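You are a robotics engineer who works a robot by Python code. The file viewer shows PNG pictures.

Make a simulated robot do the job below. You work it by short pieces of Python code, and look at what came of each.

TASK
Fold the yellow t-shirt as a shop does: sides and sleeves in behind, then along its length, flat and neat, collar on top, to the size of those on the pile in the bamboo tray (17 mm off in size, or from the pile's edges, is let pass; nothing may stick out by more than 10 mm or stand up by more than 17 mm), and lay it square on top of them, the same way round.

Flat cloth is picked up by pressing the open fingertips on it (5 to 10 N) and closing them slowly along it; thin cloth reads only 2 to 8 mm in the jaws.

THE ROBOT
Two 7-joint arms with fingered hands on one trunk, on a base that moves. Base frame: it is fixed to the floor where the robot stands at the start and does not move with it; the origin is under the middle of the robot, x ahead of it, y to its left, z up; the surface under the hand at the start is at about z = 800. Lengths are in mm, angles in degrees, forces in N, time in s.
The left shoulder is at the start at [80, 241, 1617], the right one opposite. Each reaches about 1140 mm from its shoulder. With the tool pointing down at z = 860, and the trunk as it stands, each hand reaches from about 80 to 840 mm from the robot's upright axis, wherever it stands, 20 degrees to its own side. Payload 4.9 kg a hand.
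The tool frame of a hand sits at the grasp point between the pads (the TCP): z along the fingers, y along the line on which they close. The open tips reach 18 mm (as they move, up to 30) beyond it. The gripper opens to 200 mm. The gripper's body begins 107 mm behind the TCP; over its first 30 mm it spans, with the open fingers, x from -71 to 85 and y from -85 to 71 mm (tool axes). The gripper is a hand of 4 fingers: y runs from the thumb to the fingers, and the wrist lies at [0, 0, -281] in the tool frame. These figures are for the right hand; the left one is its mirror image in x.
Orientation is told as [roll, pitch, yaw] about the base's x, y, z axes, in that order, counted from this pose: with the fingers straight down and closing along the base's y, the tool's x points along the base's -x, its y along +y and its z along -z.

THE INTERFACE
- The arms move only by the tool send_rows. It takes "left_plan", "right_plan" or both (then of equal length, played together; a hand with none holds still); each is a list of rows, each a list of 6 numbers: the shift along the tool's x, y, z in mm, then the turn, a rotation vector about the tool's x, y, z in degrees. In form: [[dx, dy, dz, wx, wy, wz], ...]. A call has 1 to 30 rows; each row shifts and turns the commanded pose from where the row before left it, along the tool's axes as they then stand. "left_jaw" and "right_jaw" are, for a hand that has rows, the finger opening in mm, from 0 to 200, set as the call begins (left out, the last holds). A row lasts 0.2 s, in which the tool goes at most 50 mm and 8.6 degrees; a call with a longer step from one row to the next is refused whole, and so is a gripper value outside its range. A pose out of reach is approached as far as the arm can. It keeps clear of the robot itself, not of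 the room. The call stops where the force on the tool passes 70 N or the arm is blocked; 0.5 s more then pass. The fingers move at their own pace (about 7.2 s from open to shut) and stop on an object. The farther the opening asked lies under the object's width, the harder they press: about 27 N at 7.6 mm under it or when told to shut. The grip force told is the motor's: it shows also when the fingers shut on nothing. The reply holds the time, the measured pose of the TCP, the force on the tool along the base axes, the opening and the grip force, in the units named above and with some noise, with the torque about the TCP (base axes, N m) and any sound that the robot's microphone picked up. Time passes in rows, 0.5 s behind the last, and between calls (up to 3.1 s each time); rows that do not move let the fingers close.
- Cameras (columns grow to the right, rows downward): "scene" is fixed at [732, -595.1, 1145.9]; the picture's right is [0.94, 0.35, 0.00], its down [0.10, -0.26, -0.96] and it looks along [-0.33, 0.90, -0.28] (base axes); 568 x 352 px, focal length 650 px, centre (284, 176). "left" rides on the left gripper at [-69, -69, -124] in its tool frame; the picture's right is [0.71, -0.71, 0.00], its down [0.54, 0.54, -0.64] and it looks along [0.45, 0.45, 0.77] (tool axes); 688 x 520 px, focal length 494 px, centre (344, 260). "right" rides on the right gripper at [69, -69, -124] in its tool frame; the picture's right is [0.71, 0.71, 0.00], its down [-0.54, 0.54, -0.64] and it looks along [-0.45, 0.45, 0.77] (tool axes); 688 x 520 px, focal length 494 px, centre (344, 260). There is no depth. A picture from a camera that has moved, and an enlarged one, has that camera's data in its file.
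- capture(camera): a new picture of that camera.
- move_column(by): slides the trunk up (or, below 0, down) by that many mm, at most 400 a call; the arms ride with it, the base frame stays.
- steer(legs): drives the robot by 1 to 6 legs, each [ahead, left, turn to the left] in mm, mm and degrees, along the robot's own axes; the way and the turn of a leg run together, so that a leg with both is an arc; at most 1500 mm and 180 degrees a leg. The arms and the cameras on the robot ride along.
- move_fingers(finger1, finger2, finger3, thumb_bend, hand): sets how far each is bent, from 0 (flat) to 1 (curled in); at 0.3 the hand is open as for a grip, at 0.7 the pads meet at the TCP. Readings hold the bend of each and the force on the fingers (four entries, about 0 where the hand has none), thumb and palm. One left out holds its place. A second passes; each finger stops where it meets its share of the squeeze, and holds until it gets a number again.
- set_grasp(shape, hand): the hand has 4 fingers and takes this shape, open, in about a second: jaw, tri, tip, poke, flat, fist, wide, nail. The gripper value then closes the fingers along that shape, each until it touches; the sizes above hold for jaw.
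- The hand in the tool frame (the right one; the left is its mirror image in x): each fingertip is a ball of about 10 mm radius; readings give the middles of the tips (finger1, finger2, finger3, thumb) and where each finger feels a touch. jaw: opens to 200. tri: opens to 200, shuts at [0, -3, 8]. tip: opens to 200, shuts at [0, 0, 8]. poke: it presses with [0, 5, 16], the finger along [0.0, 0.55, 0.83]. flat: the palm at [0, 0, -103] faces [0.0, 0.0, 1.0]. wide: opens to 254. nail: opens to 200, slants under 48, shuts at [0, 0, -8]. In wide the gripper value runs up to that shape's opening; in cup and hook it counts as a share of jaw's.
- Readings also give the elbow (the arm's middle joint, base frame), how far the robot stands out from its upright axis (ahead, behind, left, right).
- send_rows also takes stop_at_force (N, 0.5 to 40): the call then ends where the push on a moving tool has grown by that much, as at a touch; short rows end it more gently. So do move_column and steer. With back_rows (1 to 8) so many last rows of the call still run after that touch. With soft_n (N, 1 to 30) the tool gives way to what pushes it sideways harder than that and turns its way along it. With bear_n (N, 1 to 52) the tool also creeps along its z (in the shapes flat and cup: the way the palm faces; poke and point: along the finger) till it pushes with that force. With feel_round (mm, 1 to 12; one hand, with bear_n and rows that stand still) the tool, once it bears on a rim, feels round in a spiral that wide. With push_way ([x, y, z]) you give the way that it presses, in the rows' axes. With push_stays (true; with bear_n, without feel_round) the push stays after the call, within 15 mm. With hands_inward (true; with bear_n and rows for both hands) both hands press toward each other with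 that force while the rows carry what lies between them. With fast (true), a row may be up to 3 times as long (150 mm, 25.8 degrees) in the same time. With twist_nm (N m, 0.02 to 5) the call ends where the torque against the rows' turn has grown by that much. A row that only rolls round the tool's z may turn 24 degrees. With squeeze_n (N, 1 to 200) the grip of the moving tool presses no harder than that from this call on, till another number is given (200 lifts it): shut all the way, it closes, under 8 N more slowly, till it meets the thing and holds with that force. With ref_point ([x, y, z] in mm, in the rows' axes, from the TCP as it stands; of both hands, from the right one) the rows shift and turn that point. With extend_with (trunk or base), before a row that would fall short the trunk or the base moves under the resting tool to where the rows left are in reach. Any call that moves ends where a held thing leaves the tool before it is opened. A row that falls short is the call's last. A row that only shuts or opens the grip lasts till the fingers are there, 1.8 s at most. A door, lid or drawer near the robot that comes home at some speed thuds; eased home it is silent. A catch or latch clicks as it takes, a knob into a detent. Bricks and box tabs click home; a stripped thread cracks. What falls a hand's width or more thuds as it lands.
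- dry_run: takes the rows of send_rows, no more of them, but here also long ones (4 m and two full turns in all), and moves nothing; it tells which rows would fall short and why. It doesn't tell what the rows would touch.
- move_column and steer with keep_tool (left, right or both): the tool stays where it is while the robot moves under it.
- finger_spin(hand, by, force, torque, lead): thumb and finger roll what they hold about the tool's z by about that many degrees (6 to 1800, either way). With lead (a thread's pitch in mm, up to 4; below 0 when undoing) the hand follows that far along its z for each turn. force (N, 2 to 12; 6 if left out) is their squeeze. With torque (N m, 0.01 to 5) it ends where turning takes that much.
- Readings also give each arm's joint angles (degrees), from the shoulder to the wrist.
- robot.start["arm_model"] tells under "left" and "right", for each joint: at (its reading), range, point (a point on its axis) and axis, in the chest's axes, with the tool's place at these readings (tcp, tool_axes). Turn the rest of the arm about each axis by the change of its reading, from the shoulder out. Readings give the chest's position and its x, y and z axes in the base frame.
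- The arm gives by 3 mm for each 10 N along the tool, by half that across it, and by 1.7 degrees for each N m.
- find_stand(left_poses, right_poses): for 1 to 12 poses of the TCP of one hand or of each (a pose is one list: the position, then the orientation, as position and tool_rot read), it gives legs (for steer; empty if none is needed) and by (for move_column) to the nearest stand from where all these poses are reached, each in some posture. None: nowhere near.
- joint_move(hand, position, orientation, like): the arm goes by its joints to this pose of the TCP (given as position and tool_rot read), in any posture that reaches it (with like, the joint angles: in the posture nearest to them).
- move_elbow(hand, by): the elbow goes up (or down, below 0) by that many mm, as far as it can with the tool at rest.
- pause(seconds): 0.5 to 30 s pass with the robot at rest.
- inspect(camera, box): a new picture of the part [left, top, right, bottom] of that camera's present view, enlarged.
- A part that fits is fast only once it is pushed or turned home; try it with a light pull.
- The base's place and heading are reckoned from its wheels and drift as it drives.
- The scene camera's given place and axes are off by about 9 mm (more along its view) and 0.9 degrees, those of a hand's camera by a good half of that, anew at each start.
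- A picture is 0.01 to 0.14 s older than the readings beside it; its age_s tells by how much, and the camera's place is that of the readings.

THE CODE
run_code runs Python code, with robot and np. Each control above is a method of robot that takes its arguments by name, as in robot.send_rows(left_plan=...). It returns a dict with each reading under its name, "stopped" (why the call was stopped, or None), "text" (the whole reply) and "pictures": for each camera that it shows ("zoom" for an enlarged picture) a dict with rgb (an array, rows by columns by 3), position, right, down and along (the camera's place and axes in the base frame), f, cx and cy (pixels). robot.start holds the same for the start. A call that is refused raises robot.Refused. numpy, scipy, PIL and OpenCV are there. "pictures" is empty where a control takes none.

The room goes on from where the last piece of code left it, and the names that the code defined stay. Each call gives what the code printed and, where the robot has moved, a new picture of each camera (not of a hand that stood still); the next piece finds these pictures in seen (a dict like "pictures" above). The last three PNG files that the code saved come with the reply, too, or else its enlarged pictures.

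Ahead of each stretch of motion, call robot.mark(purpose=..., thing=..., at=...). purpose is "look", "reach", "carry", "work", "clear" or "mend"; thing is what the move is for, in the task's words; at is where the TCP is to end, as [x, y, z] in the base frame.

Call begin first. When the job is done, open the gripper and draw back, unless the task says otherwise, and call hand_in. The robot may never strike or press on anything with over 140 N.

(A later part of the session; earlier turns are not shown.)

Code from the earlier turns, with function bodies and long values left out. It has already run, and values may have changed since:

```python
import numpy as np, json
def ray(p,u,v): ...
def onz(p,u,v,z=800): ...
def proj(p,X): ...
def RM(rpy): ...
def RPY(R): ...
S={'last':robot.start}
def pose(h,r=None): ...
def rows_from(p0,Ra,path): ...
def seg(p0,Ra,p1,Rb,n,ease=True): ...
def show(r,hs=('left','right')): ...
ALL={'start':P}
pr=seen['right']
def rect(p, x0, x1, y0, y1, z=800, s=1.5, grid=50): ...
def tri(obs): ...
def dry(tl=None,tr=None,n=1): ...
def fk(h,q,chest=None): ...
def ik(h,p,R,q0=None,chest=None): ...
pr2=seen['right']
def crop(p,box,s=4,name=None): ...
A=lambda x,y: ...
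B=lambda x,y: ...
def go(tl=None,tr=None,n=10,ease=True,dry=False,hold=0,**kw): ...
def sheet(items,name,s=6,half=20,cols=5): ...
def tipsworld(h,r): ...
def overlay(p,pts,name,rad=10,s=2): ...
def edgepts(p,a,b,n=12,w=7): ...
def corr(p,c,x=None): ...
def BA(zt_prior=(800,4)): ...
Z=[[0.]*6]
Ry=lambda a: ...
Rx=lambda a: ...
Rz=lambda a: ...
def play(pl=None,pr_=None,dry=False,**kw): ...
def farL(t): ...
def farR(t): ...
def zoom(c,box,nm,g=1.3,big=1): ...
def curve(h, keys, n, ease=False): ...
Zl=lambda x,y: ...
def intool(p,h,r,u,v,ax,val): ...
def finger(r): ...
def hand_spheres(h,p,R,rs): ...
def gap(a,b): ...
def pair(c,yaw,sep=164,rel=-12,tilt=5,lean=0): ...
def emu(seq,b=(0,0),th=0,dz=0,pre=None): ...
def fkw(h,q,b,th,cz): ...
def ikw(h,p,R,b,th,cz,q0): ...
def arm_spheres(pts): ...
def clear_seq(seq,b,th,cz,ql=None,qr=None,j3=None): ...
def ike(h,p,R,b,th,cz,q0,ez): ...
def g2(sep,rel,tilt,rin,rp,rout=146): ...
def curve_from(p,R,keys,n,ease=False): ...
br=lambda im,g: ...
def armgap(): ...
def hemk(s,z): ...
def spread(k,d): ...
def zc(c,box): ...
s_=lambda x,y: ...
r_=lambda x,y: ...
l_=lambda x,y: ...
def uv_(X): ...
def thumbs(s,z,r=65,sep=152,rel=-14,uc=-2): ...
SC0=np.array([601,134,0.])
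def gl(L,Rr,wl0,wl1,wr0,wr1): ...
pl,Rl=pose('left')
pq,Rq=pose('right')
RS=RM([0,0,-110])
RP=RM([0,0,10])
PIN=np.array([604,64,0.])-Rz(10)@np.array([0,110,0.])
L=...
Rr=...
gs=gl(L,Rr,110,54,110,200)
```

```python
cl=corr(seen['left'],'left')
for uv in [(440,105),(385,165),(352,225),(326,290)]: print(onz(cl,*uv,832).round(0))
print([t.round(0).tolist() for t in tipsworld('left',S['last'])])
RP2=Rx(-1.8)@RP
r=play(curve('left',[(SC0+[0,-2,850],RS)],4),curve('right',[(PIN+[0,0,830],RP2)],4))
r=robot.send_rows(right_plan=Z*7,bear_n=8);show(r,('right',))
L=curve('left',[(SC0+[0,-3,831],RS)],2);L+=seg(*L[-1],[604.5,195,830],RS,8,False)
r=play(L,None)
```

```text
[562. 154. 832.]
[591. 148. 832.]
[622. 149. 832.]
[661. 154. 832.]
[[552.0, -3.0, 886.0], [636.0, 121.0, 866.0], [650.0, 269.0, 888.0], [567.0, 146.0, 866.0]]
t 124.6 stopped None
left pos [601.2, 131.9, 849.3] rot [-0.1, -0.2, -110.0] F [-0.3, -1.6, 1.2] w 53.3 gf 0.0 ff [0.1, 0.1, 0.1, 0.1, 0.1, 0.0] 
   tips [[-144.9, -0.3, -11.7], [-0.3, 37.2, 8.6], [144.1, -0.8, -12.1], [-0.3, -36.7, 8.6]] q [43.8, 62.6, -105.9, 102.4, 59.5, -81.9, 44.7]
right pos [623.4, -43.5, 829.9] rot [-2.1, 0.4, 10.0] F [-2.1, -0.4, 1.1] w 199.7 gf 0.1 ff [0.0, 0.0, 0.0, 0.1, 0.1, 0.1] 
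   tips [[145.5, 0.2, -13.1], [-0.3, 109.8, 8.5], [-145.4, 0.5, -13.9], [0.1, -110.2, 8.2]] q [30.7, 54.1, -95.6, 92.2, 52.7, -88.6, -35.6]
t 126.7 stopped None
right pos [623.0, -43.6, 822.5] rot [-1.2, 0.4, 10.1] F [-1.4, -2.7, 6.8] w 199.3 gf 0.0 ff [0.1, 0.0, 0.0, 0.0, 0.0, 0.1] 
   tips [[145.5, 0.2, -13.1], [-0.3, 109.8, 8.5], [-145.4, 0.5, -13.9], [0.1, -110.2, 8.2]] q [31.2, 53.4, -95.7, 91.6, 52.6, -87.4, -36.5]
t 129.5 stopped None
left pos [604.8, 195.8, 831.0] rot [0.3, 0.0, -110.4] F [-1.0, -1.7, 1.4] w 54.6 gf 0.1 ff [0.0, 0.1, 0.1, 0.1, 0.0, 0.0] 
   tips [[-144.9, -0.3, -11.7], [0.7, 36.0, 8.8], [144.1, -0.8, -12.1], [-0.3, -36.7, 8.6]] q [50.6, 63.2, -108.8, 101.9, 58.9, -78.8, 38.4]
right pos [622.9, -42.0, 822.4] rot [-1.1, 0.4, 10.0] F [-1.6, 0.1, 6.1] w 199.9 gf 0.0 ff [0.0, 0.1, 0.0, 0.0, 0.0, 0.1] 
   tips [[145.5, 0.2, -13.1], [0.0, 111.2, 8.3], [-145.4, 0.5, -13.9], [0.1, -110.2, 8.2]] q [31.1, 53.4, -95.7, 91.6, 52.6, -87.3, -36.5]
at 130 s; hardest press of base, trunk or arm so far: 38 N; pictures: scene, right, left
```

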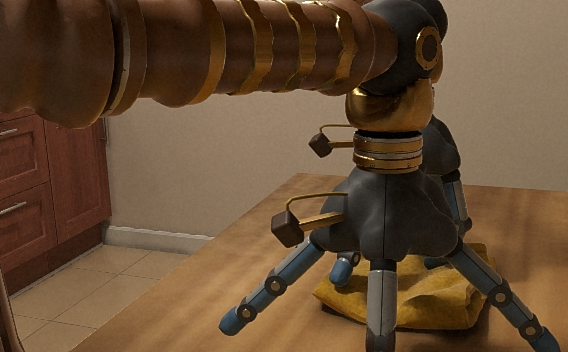

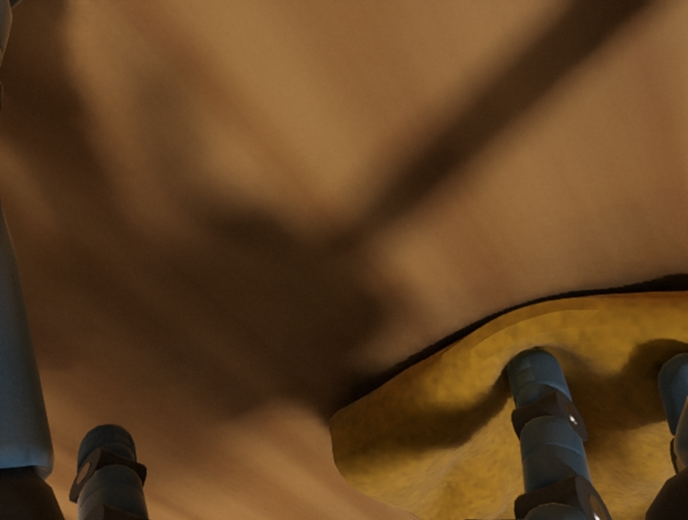

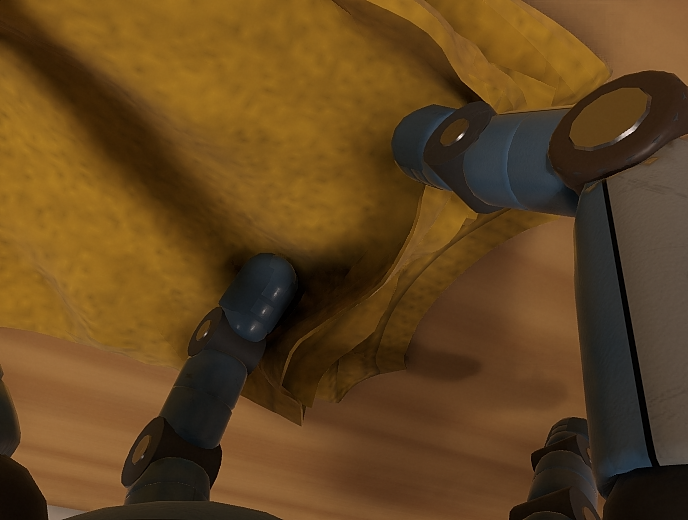

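```python
L=curve('left',[([607,240,832],RS)],6);L+=seg(*L[-1],[608,246,880],RS,4,False)
r=play(L,None)
zoom('left',[150,0,688,400],'a.png',1.7,big=1.5)
```

```text
t 134.1 stopped None
left pos [607.3, 245.5, 879.8] rot [0.0, 0.3, -110.0] F [0.6, 0.2, -0.2] w 53.1 gf 0.1 ff [0.1, 0.0, 0.0, 0.1, 0.0, 0.1] 
   tips [[-144.9, -0.3, -11.7], [-0.2, 36.7, 7.7], [144.1, -0.8, -12.1], [1.3, -36.7, 9.5]] q [55.7, 67.8, -107.1, 106.0, 63.2, -81.0, 35.9]
right pos [622.7, -42.3, 822.6] rot [-1.0, 0.4, 10.1] F [-1.5, -1.1, 6.8] w 199.9 gf 0.1 ff [0.0, 0.0, 0.0, 0.0, 0.0, 0.1] 
   tips [[145.5, 0.2, -13.1], [-0.4, 108.7, 8.1], [-145.4, 0.5, -13.9], [0.1, -110.2, 8.2]] q [31.2, 53.4, -95.7, 91.6, 52.6, -87.3, -36.6]
at 134 s; hardest press of base, trunk or arm so far: 38 N; pictures: scene, left, a.png
```

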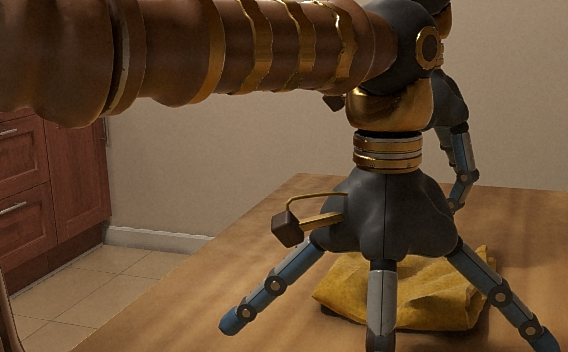

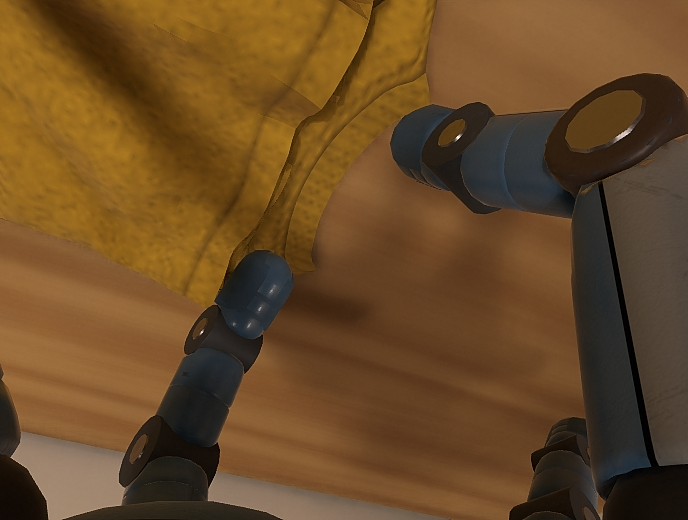

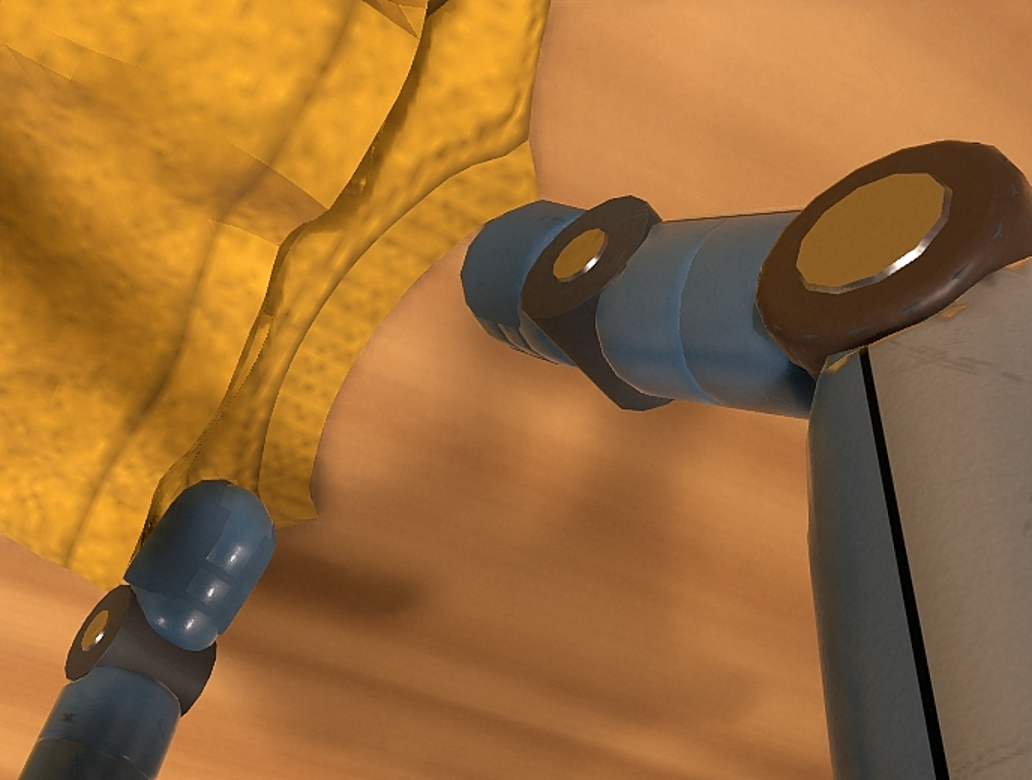

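```python
pl,Rl=pose('left');pq,Rq=pose('right')
a,b=pair([612,45,925],-3.5,sep=205,rel=-11,tilt=6)
L=curve('left',[([680,265,910],RM([0,0,-72])),([740,230,930],RM([0,0,-28])),([745,130,930],Ry(4)@RM([0,0,-14.5])),a],28)
Rr=seg(pq,Rq,pq+[0,0,50],RP,3,False)
Rr+=curve_from(*Rr[-1],[([570,-35,905],RM([0,0,-3])),([520,10,920],Ry(-4)@RM([0,0,-14.5])),b],25)
gs=gl(L,Rr,54,32,200,32);print(gs)
if min(gs)>=8:
    robot.mark(purpose='reach',thing='fold edge of the folded yellow t-shirt',at=[692,45,821])
    r=play(L,Rr,left_jaw=32,right_jaw=32)
    if r: armgap()
```

```text
[40, 32, 35, 54, 77, 102, 127, 129, 132, 138, 146, 154, 154, 155, 156, 157, 144, 131, 116, 96, 78, 66, 55, 47, 42, 40, 34, 18]
t 140.9 stopped None
left pos [716.2, 38.8, 924.8] rot [-1.5, 5.8, -14.2] F [-0.4, -0.1, 0.3] w 31.7 gf 0.1 ff [0.0, 0.0, 0.0, 0.1, 0.0, 0.0] 
   tips [[-147.2, -0.4, -13.2], [0.2, 25.5, 7.8], [145.7, -0.3, -13.1], [0.3, -24.9, 8.0]] q [21.6, 61.6, -81.6, 77.3, 65.1, -94.6, 129.4]
right pos [509.8, 50.2, 921.2] rot [0.1, -6.4, -14.4] F [-2.5, -1.0, 1.3] w 32.5 gf 0.2 ff [0.1, 0.1, 0.0, 0.0, 0.0, 0.1] 
   tips [[145.5, 0.2, -13.1], [-0.5, 25.5, 7.8], [-145.7, -0.6, -13.5], [-0.1, -26.0, 8.3]] q [24.7, 51.3, -93.9, 113.4, 46.0, -102.5, 9.1]
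gaps: Larm 107 Rarm 201 hands 18 elbows [464.0, 348.0, 1219.0] [413.0, -349.0, 1145.0] chest [7.1, 0.2, 1426.4]
at 141 s; hardest press of base, trunk or arm so far: 38 N; pictures: scene, right, left
```

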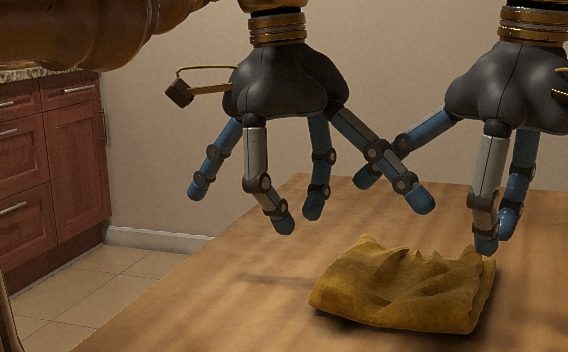

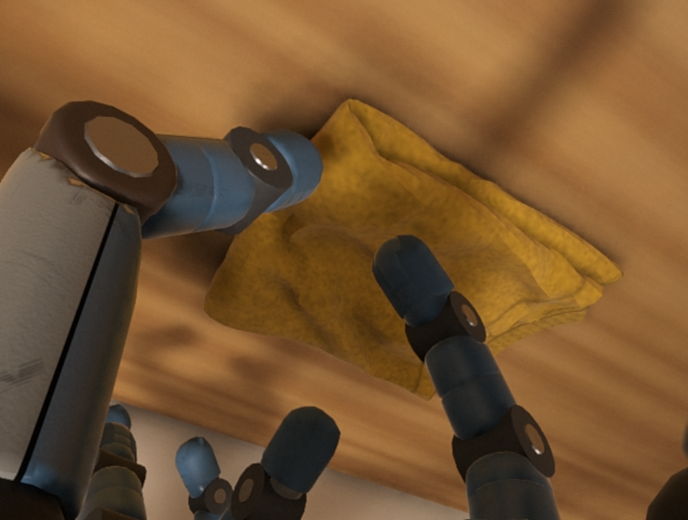

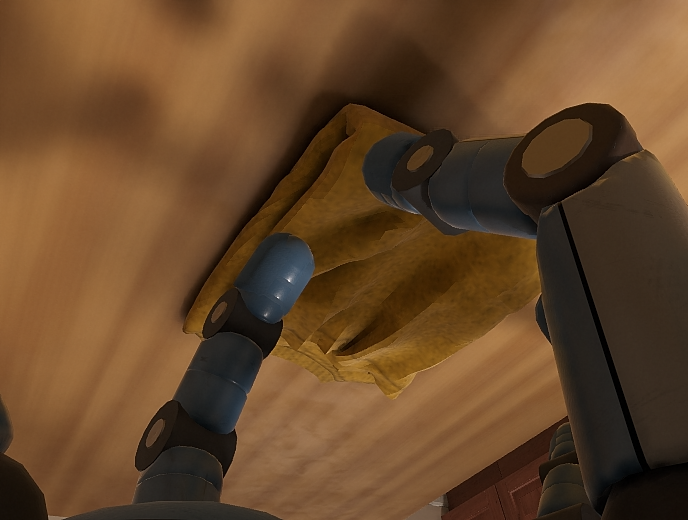

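```python
ALL['o3']=dict(seen)
cr=corr(seen['right'],'right');sc=corr(seen['scene'],'scene');cl=corr(seen['left'],'left')
zs=corr(zoom('scene',[295,215,515,350],'a.png',1.7,big=1.8),'scene')
br(rect(cr,480,760,0,300,z=808,s=3.2,grid=20),1.4).save('b.png')
br(rect(cl,480,760,0,300,z=808,s=3.2,grid=20),1.8).save('c.png')
print('near fold corner',tri([(sc,308,302),(cr,351,98)]))
print('far fold corner',tri([(sc,469,333),(cl,351,104)]))
print('far shoulder',tri([(cr,429,400),(cl,184,331)]))
print('near shoulder',tri([(cr,623,273),(cl,394,399)]))
print('near collar tip',tri([(cr,584,319),(cl,320,380)]))
```

```text
near fold corner (array([520.5,  47.4, 812.5]), [0.6, 0.6])
far fold corner (array([698.9,  37.6, 810.6]), [0.3, 0.3])
far shoulder (array([715. , 238.4, 815.6]), [1.7, 1.7])
near shoulder (array([526.9, 244.6, 817.2]), [2.5, 2.5])
near collar tip (array([581.9, 277.8, 796.7]), [1.5, 1.5])
at 141 s; hardest press of base, trunk or arm so far: 38 N; pictures: a.png, b.png, c.png
```

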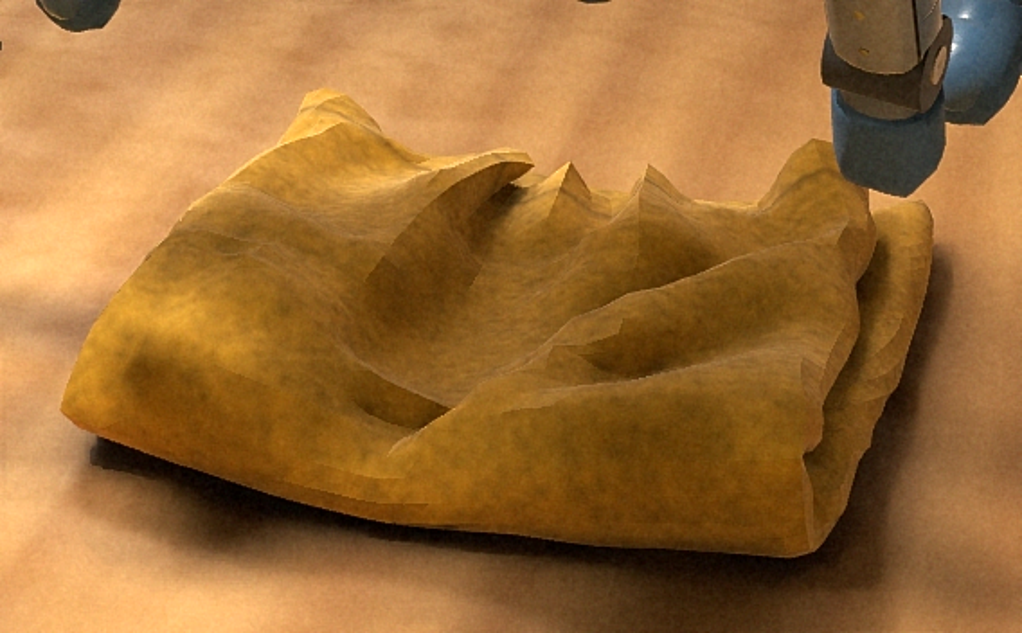

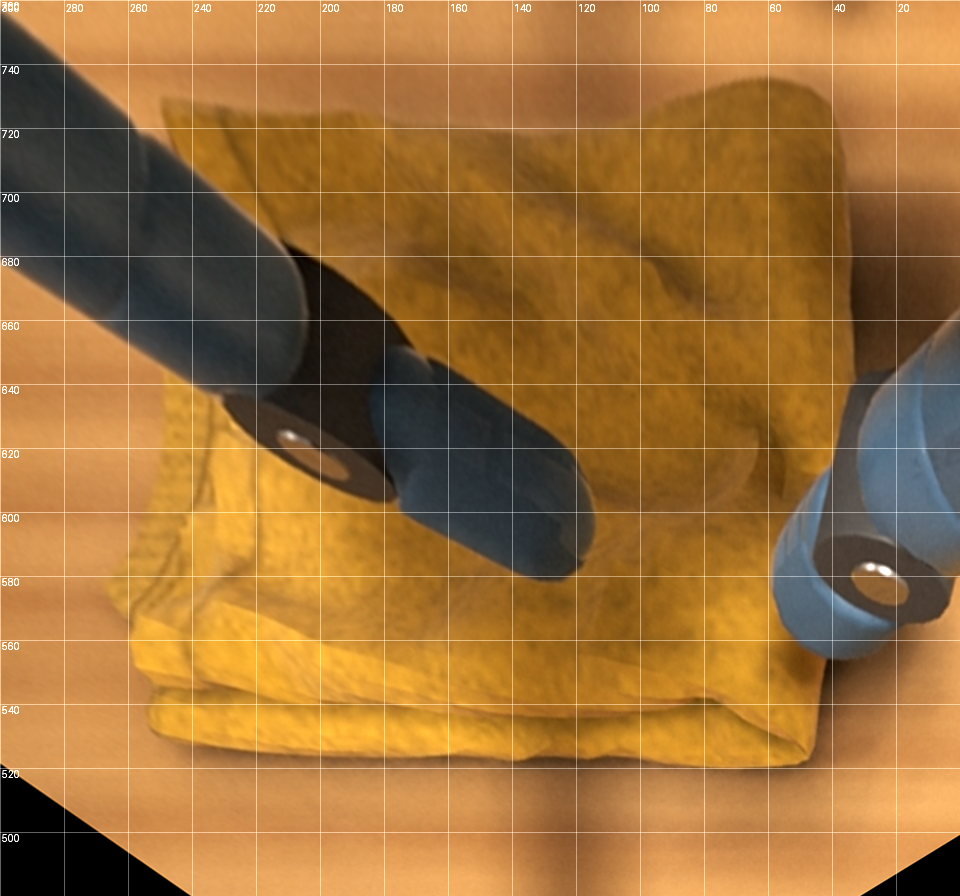

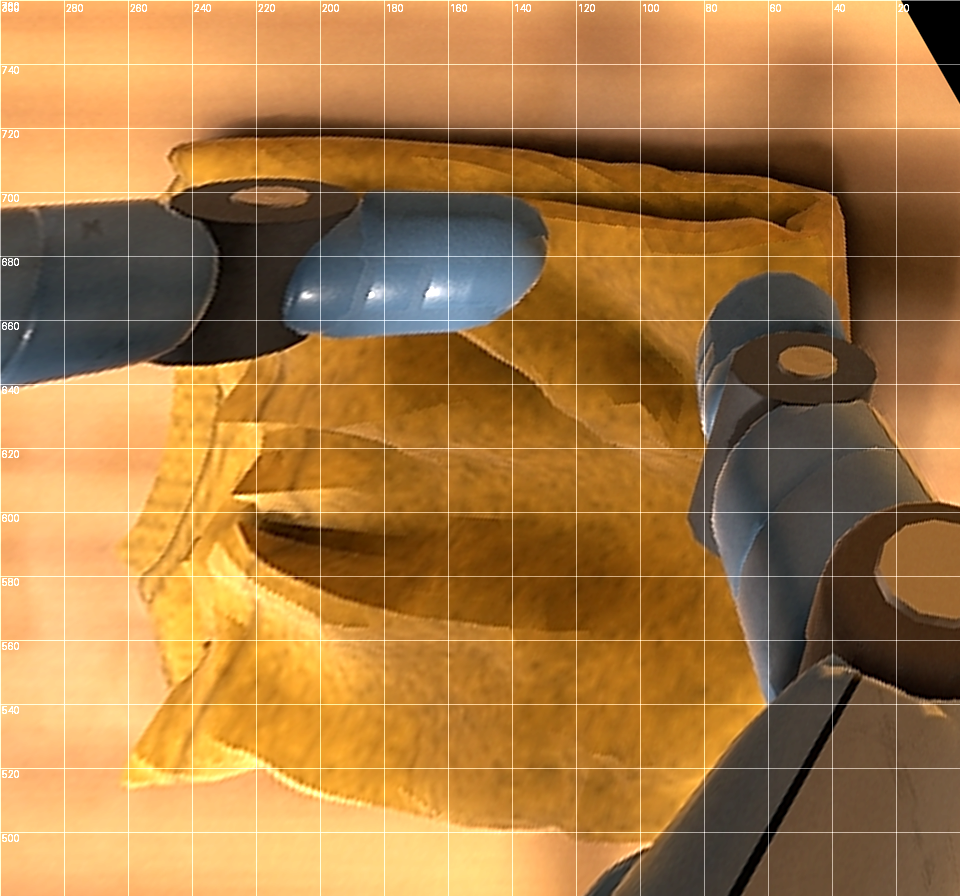

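```python
c1=corr(pr,'right');c2=corr(pr2,'right')
PILE={}
for n,a_,b_ in [('fold near corner',(232,246),(247,320)),('collar tip near',(282,742),(318,795)),('collar tip far',(580,771),(678,821)),('shoulder near',(160,690),(170,755)),('shoulder far',(708,755),(850,812)),('front collar low',(440,632),(520,708)),('neck back',(410,727),(490,789))]:
    PILE[n],e=tri([(c1,*A(*a_)),(c2,*B(*b_))]);print(n,PILE[n],e)
for lab,a_,b_ in (('red bottom silhouette',(560,233),(640,296)),('red crease line',(560,248),(640,320))):
    print(lab,[(zz,onz(c1,*A(*a_),zz)[:2].round(1).tolist(),onz(c2,*B(*b_),zz)[:2].round(1).tolist()) for zz in (820,826,832,838)])
rect(c1,600,870,-680,-390,z=834,s=3.4,grid=20).save('a.png')
sheet([(cr,584,319,'n tip'),(cl,320,380,'n tip'),(cl,273,352,'f tip?'),(cr,530,336,'neck'),(cl,345,381,'')],'b.png',s=6,half=20)
for uv in [(350,313),(385,326),(420,331),(450,333)]: print([onz(sc,*uv,zz)[:2].round(0).tolist() for zz in (803,808)])
print([onz(cr,*uv,811)[:2].round(0).tolist() for uv in [(330,117),(318,134),(232,238),(218,272)]],[onz(cl,*uv,811)[:2].round(0).tolist() for uv in [(370,108),(415,131)]])
```

```text
fold near corner [ 635.2 -434.7  837.1] [0.2, 0.2]
collar tip near [ 683.  -645.4  834.9] [0.2, 0.2]
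collar tip far [ 782.6 -643.   834.5] [0.2, 0.2]
shoulder near [ 640.1 -618.5  840. ] [0.0, 0.0]
shoulder far [ 820.4 -618.9  839.4] [1.8, 1.8]
front collar low [ 719.6 -568.2  844.3] [0.9, 0.9]
neck back [ 722.8 -621.3  840.4] [2.0, 2.0]
red bottom silhouette [(820, [721.6, -429.1], [717.2, -435.1]), (826, [719.8, -424.2], [714.5, -427.3]), (832, [718.0, -419.4], [711.8, -419.6]), (838, [716.2, -414.5], [709.1, -411.8])]
red crease line [(820, [722.9, -434.2], [719.4, -443.2]), (826, [721.1, -429.2], [716.7, -435.2]), (832, [719.3, -424.3], [713.9, -427.3]), (838, [717.5, -419.4], [711.1, -419.3])]
[[568.0, 55.0], [571.0, 46.0]]
[[612.0, 38.0], [613.0, 29.0]]
[[649.0, 39.0], [650.0, 30.0]]
[[680.0, 45.0], [680.0, 36.0]]
[[535.0, 44.0], [547.0, 43.0], [642.0, 31.0], [677.0, 35.0]] [[689.0, 35.0], [661.0, 34.0]]
at 141 s; hardest press of base, trunk or arm so far: 38 N; pictures: a.png, b.png
```

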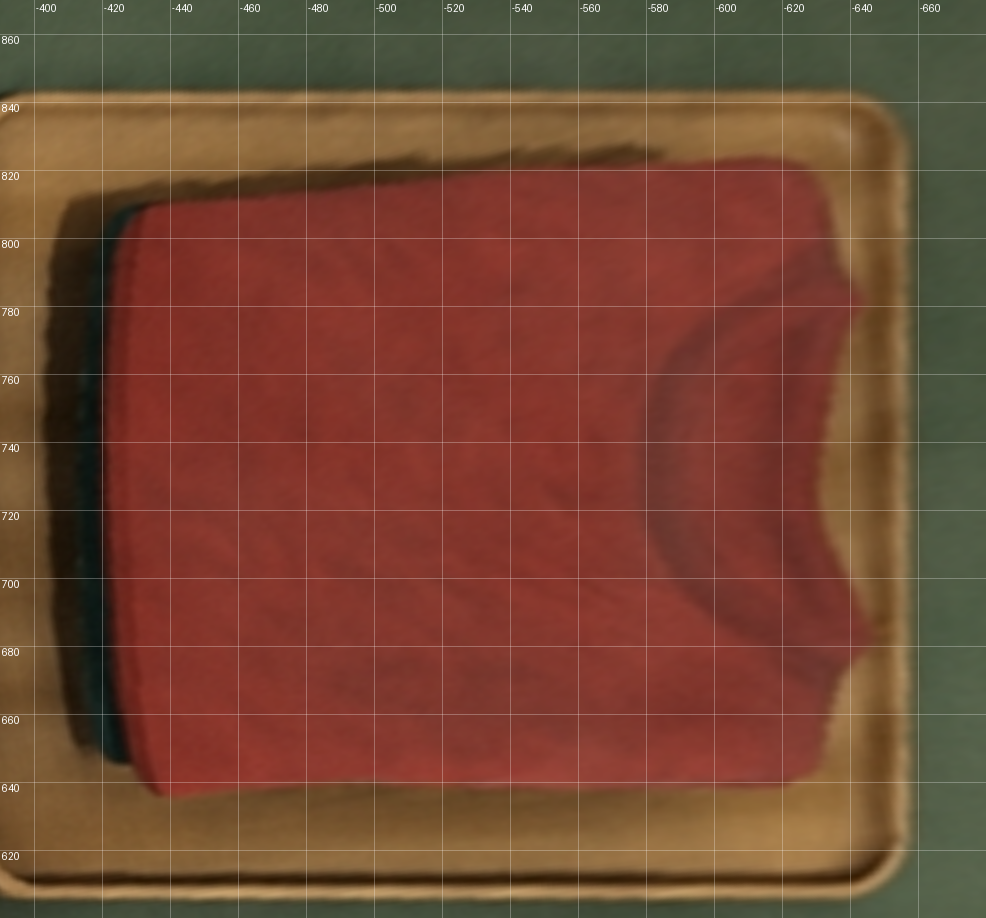

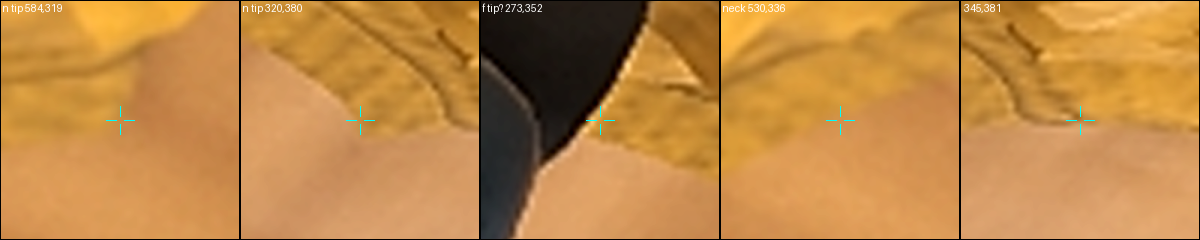

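```python
FT0=np.array([611,39.8,0]);FA=-3.1;fv=Rz(FA)@np.array([0,1.,0]);REL=-10;TILT=6.5
def foldk(d,z,sep=161,r=24): return pair(FT0+fv*d-Rz(FA+REL)@np.array([0,r,0.])+[0,0,z],FA,sep=sep,rel=REL,tilt=TILT)
k0=foldk(13,885,sep=180);k1=foldk(13,852);k2=foldk(20,828)
L=curve('left',[k0[0],k1[0]],8,True);Rr=curve('right',[k0[1],k1[1]],8,True)
L+=seg(*k1[0],*k2[0],4,False);Rr+=seg(*k1[1],*k2[1],4,False)
gs=gl(L,Rr,32,28,32,28);print(gs)
if min(gs)>=2:
    robot.mark(purpose='reach',thing='fold edge of the folded yellow t-shirt',at=k2[0][0].round(0).tolist())
    r=play(L,Rr,left_jaw=28,right_jaw=28)
    r=robot.send_rows(left_plan=Z*8,right_plan=Z*8,bear_n=7);show(r);armgap()
    zoom('scene',[270,215,530,352],'a.png',1.7,big=1.8)
```

```text
[15, 12, 8, 6, 6, 7, 5, 4, 4, 4, 4, 4]
t 143.8 stopped None
left pos [686.6, 32.9, 828.3] rot [-0.8, 6.6, -13.3] F [-0.2, -0.5, 3.6] w 27.1 gf 0.0 ff [0.0, 0.0, 0.1, 0.0, 0.1, 0.0] 
   tips [[-147.2, -0.4, -13.2], [0.3, 22.7, 7.6], [145.7, -0.3, -13.1], [-0.4, -24.0, 7.7]] q [21.0, 55.8, -86.1, 73.5, 60.7, -88.3, 129.6]
right pos [525.2, 41.6, 828.2] rot [1.3, -6.4, -13.2] F [-1.5, 2.2, 2.0] w 27.1 gf 0.0 ff [0.0, 0.0, 0.1, 0.0, 0.0, 0.0] 
   tips [[145.9, -0.2, -13.6], [-0.5, 24.4, 8.2], [-145.7, -0.6, -13.5], [-0.4, -23.9, 8.9]] q [28.2, 48.0, -100.8, 105.1, 40.2, -91.3, 3.0]
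t 145.5 stopped None
left pos [686.0, 32.8, 825.6] rot [-0.7, 6.6, -13.2] F [-0.4, -0.8, 6.3] w 27.9 gf 0.1 ff [0.1, 0.1, 0.0, 0.1, 0.1, 0.0] 
   tips [[-147.2, -0.4, -13.2], [0.3, 22.7, 7.6], [145.7, -0.3, -13.1], [-0.4, -24.0, 7.7]] q [20.8, 55.7, -86.2, 73.2, 60.5, -88.2, 129.6]
right pos [526.0, 40.8, 822.3] rot [1.3, -6.5, -13.2] F [-2.7, 2.8, 3.7] w 27.3 gf 0.1 ff [0.1, 0.0, 0.0, 0.0, 0.0, 0.0] 
   tips [[145.9, -0.2, -13.6], [-0.5, 24.4, 8.2], [-145.6, 0.0, -13.8], [-0.4, -23.9, 8.9]] q [28.4, 47.7, -101.1, 104.5, 39.8, -90.6, 2.7]
gaps: Larm 85 Rarm 157 hands 1 elbows [441.0, 334.0, 1176.0] [386.0, -360.0, 1119.0] chest [6.2, -0.0, 1426.1]
at 146 s; hardest press of base, trunk or arm so far: 38 N; pictures: scene, right, left, a.png
```

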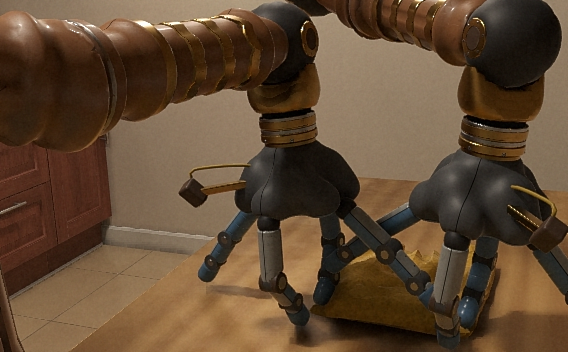

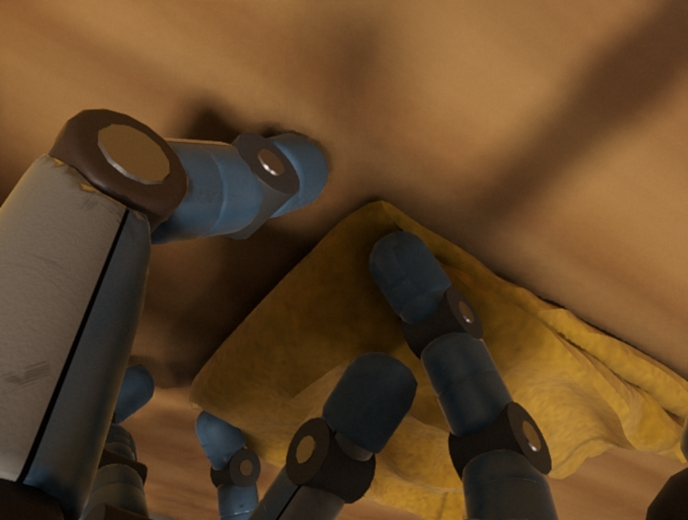

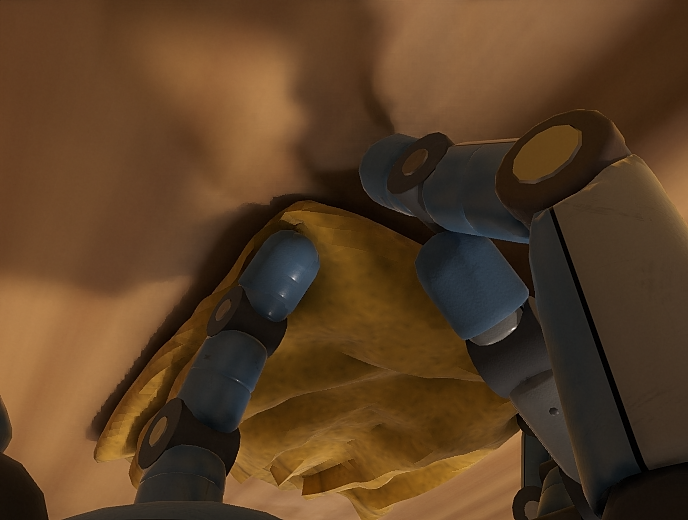

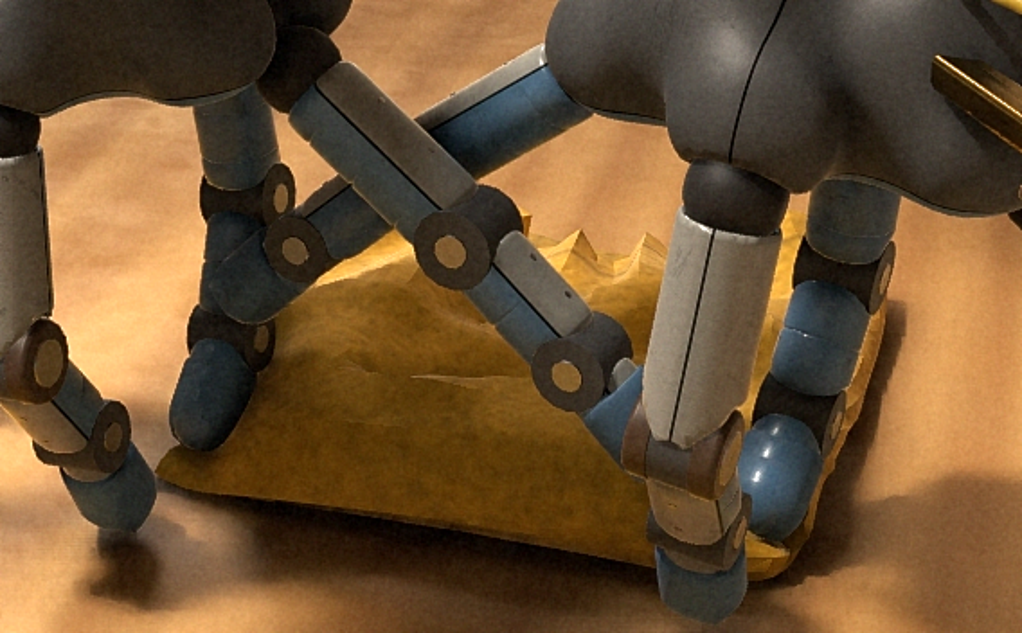

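```python
ALL['c0']=dict(seen)
cr=corr(seen['right'],'right');sc=corr(seen['scene'],'scene');cl=corr(seen['left'],'left')
print('near',tri([(cr,381,201),(sc,310,311)]),[onz(cr,*uv,805)[:2].round(0).tolist() for uv in [(381,201),(350,217),(270,296),(205,370)]])
print('far',[onz(cl,*uv,806)[:2].round(0).tolist() for uv in [(283,212),(305,201),(350,210),(420,242)]])
for h in ('left','right'): print(h,[t.round(0).tolist() for t in tipsworld(h,S['last'])])
br(rect(cr,490,730,0,200,z=822,s=3.6,grid=20),1.5).save('a.png')
br(rect(cl,490,730,0,200,z=822,s=3.6,grid=20),1.9).save('b.png')
```

```text
near (array([522.5,  49.7, 800.6]), [0.3, 0.3]) [[519.0, 48.0], [531.0, 43.0], [587.0, 38.0], [660.0, 36.0]]
far [[700.0, 44.0], [696.0, 36.0], [680.0, 32.0], [648.0, 32.0]]
left [[830.0, -1.0, 822.0], [690.0, 55.0, 818.0], [547.0, 65.0, 855.0], [680.0, 9.0, 818.0]]
right [[383.0, 74.0, 819.0], [533.0, 64.0, 815.0], [665.0, 8.0, 852.0], [522.0, 17.0, 813.0]]
at 146 s; hardest press of base, trunk or arm so far: 38 N; pictures: a.png, b.png
```

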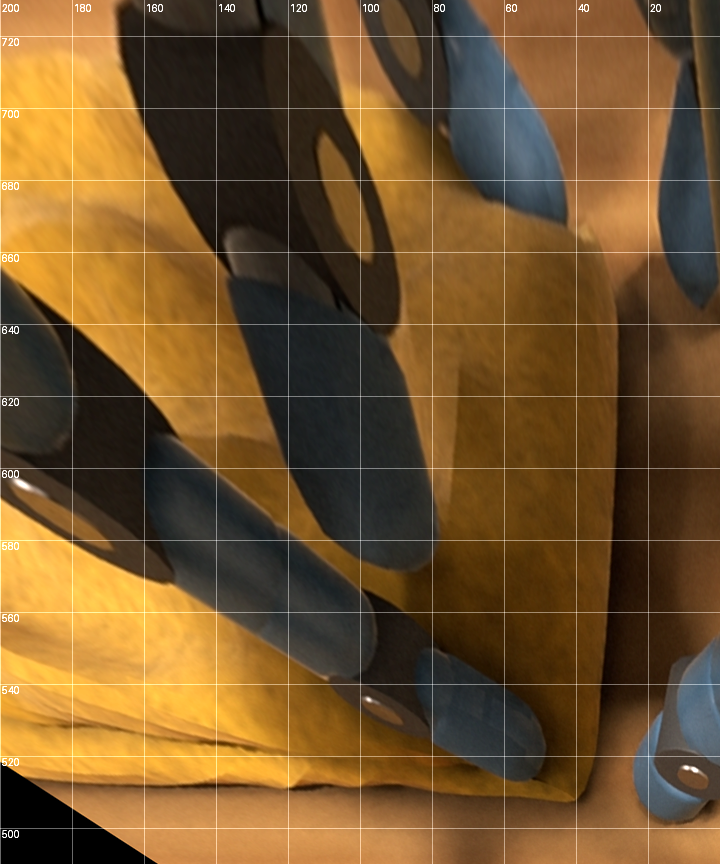

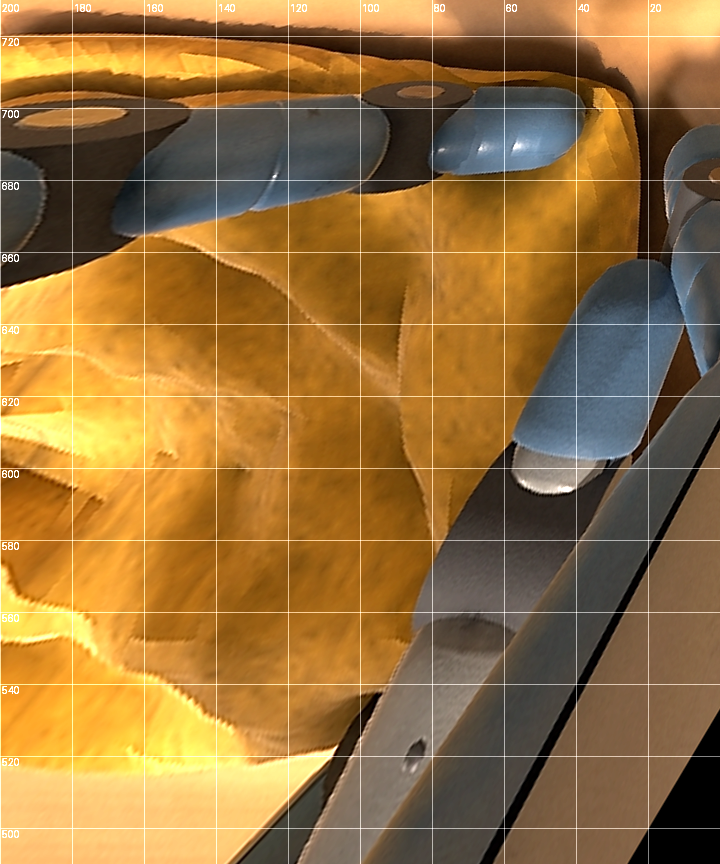

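```python
pl,Rl=pose('left');pq,Rq=pose('right');Rl=k2[0][1];Rq=k2[1][1]
dl=fv*17+[2.5,0,0];dq=fv*18+[3,0,0]
up=lambda p,z:np.r_[p[:2],z]
L=curve('left',[(up(pl,850),Rl),(up(pl+dl,852),Rl),(up(pl+dl,829),Rl)],8)
Rr=curve('right',[(up(pq,850),Rq),(up(pq+dq,852),Rq),(up(pq+dq,826),Rq)],8)
robot.mark(purpose='mend',thing='fold edge of the folded yellow t-shirt',at=up(pl+dl,823).round(0).tolist())
r=play(L,Rr,left_jaw=46,right_jaw=46)
r=robot.send_rows(left_plan=Z*8,right_plan=Z*8,bear_n=8);show(r);armgap()
zoom('left',[200,120,500,345],'a.png',1.8);zoom('right',[220,100,520,325],'b.png',1.6)
```

```text
t 147.6 stopped None
left pos [688.9, 49.8, 827.5] rot [-1.0, 6.4, -13.3] F [0.0, 0.1, 2.8] w 45.6 gf 0.1 ff [0.0, 0.0, 0.0, 0.1, 0.0, 0.0] 
   tips [[-147.2, -0.4, -13.2], [1.0, 33.7, 7.8], [145.7, -0.3, -13.1], [-0.2, -33.5, 7.9]] q [23.0, 55.5, -86.3, 74.3, 60.4, -88.4, 128.4]
right pos [530.1, 59.8, 826.1] rot [1.2, -6.0, -13.2] F [-1.6, 3.1, 4.4] w 45.8 gf 0.1 ff [0.1, 0.1, 0.0, 0.0, 0.1, 0.1] 
   tips [[145.9, -0.2, -13.6], [-0.8, 32.8, 8.3], [-145.6, 0.0, -13.8], [-0.8, -32.9, 9.9]] q [25.0, 47.4, -98.4, 102.4, 40.5, -91.3, 2.7]
t 149.7 stopped None
left pos [688.8, 50.5, 823.4] rot [-0.7, 6.3, -13.3] F [0.0, -0.4, 8.7] w 46.6 gf 0.0 ff [0.0, 0.0, 0.1, 0.0, 0.0, 0.0] 
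   tips [[-147.2, -0.4, -13.2], [0.2, 32.6, 8.0], [145.7, -0.3, -13.1], [-0.2, -33.5, 7.9]] q [22.8, 55.3, -86.4, 73.8, 59.9, -88.1, 128.2]
right pos [530.8, 60.1, 821.7] rot [1.4, -6.1, -13.2] F [-0.5, 1.3, 7.2] w 46.0 gf 0.0 ff [0.0, 0.1, 0.0, 0.0, 0.1, 0.1] 
   tips [[145.9, -0.2, -13.6], [0.4, 31.2, 7.2], [-145.6, 0.0, -13.8], [-0.8, -32.9, 9.9]] q [25.1, 47.2, -98.6, 101.9, 40.2, -90.6, 2.4]
gaps: Larm 77 Rarm 152 hands 7 elbows [436.0, 346.0, 1174.0] [391.0, -341.0, 1118.0] chest [5.7, 0.3, 1426.3]
at 150 s; hardest press of base, trunk or arm so far: 38 N; pictures: scene, right, left, a.png, b.png
```

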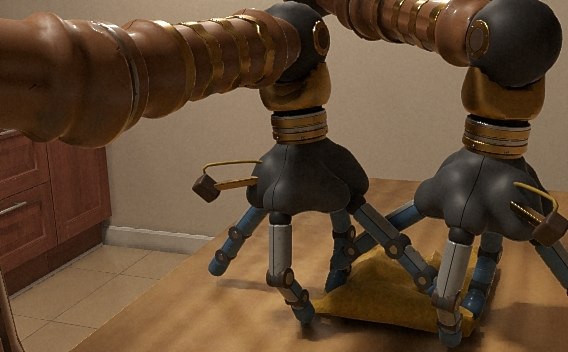

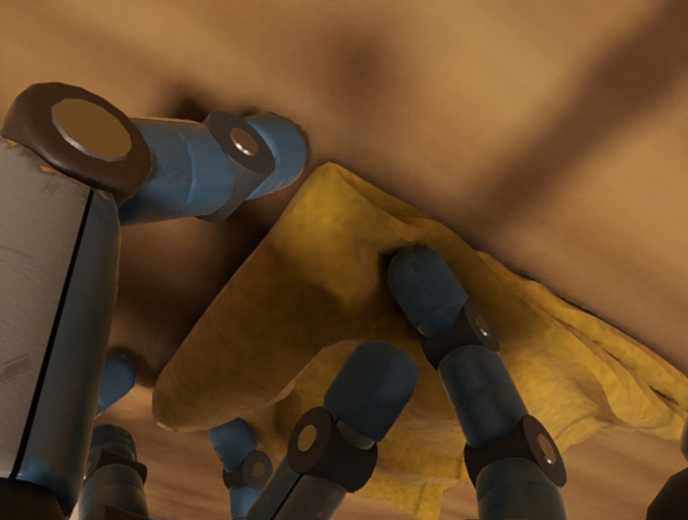

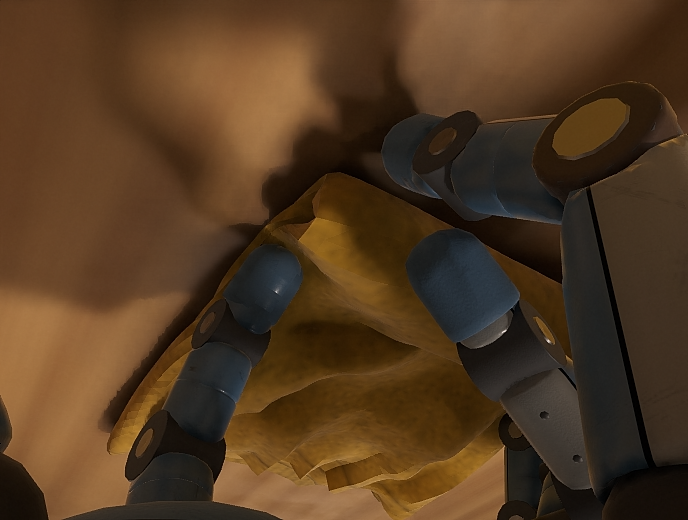

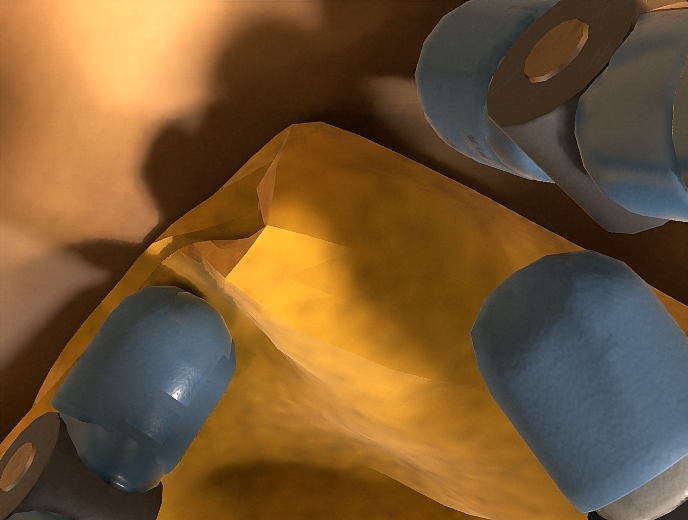

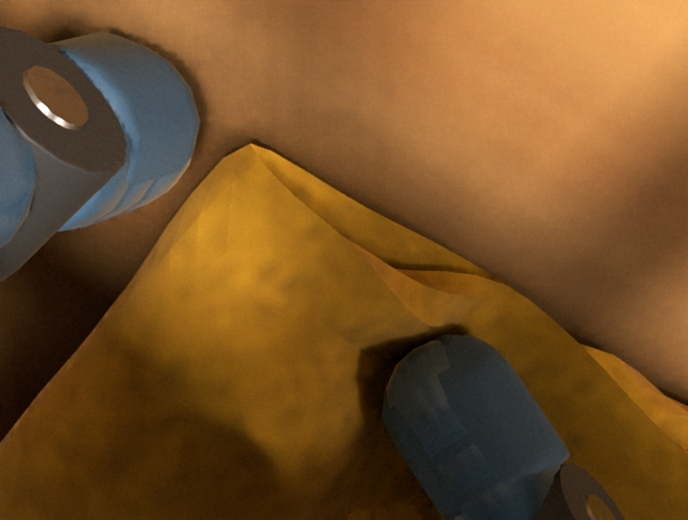

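```python
robot.mark(purpose='work',thing='clamp the fold edge of the yellow t-shirt',at=[694,72,823])
r=robot.send_rows(left_plan=[[0,2.8,0,0,0,0]]*8+Z*4,right_plan=[[0,2.8,0,0,0,0]]*8+Z*4,left_jaw=0,right_jaw=0,bear_n=7,squeeze_n=20);show(r);armgap()
zoom('left',[200,100,500,325],'a.png',1.8);zoom('right',[200,100,500,325],'b.png',1.6);zoom('scene',[270,215,530,352],'c.png',1.7,big=1.8)
```

```text
t 152.7 stopped None
left pos [693.6, 72.3, 822.0] rot [-1.1, 6.4, -13.3] F [0.5, 0.0, 5.6] w 11.3 gf 20.0 ff [0.6, 0.0, 0.0, 0.0, 0.0, 0.1] 
   tips [[-128.5, 0.3, -1.2], [0.2, 5.3, 6.7], [129.3, 0.0, -0.8], [-0.6, -18.5, 5.6]] q [25.0, 55.0, -86.3, 74.0, 59.7, -88.2, 126.1]
right pos [536.1, 81.1, 822.6] rot [1.1, -5.7, -13.2] F [-0.5, -2.7, 7.1] w 0.4 gf 20.0 ff [2.7, 0.0, 0.1, 0.0, 0.1, 0.1] 
   tips [[124.5, 0.5, 1.3], [0.4, 11.3, 7.9], [-121.0, 0.0, 3.4], [0.2, -8.0, 9.6]] q [21.0, 47.3, -96.0, 99.0, 40.9, -90.8, 2.6]
gaps: Larm 70 Rarm 151 hands 4 elbows [431.0, 359.0, 1172.0] [399.0, -319.0, 1120.0] chest [5.9, 0.4, 1426.3]
at 154 s; hardest press of base, trunk or arm so far: 38 N; pictures: scene, right, left, a.png, b.png, c.png
```

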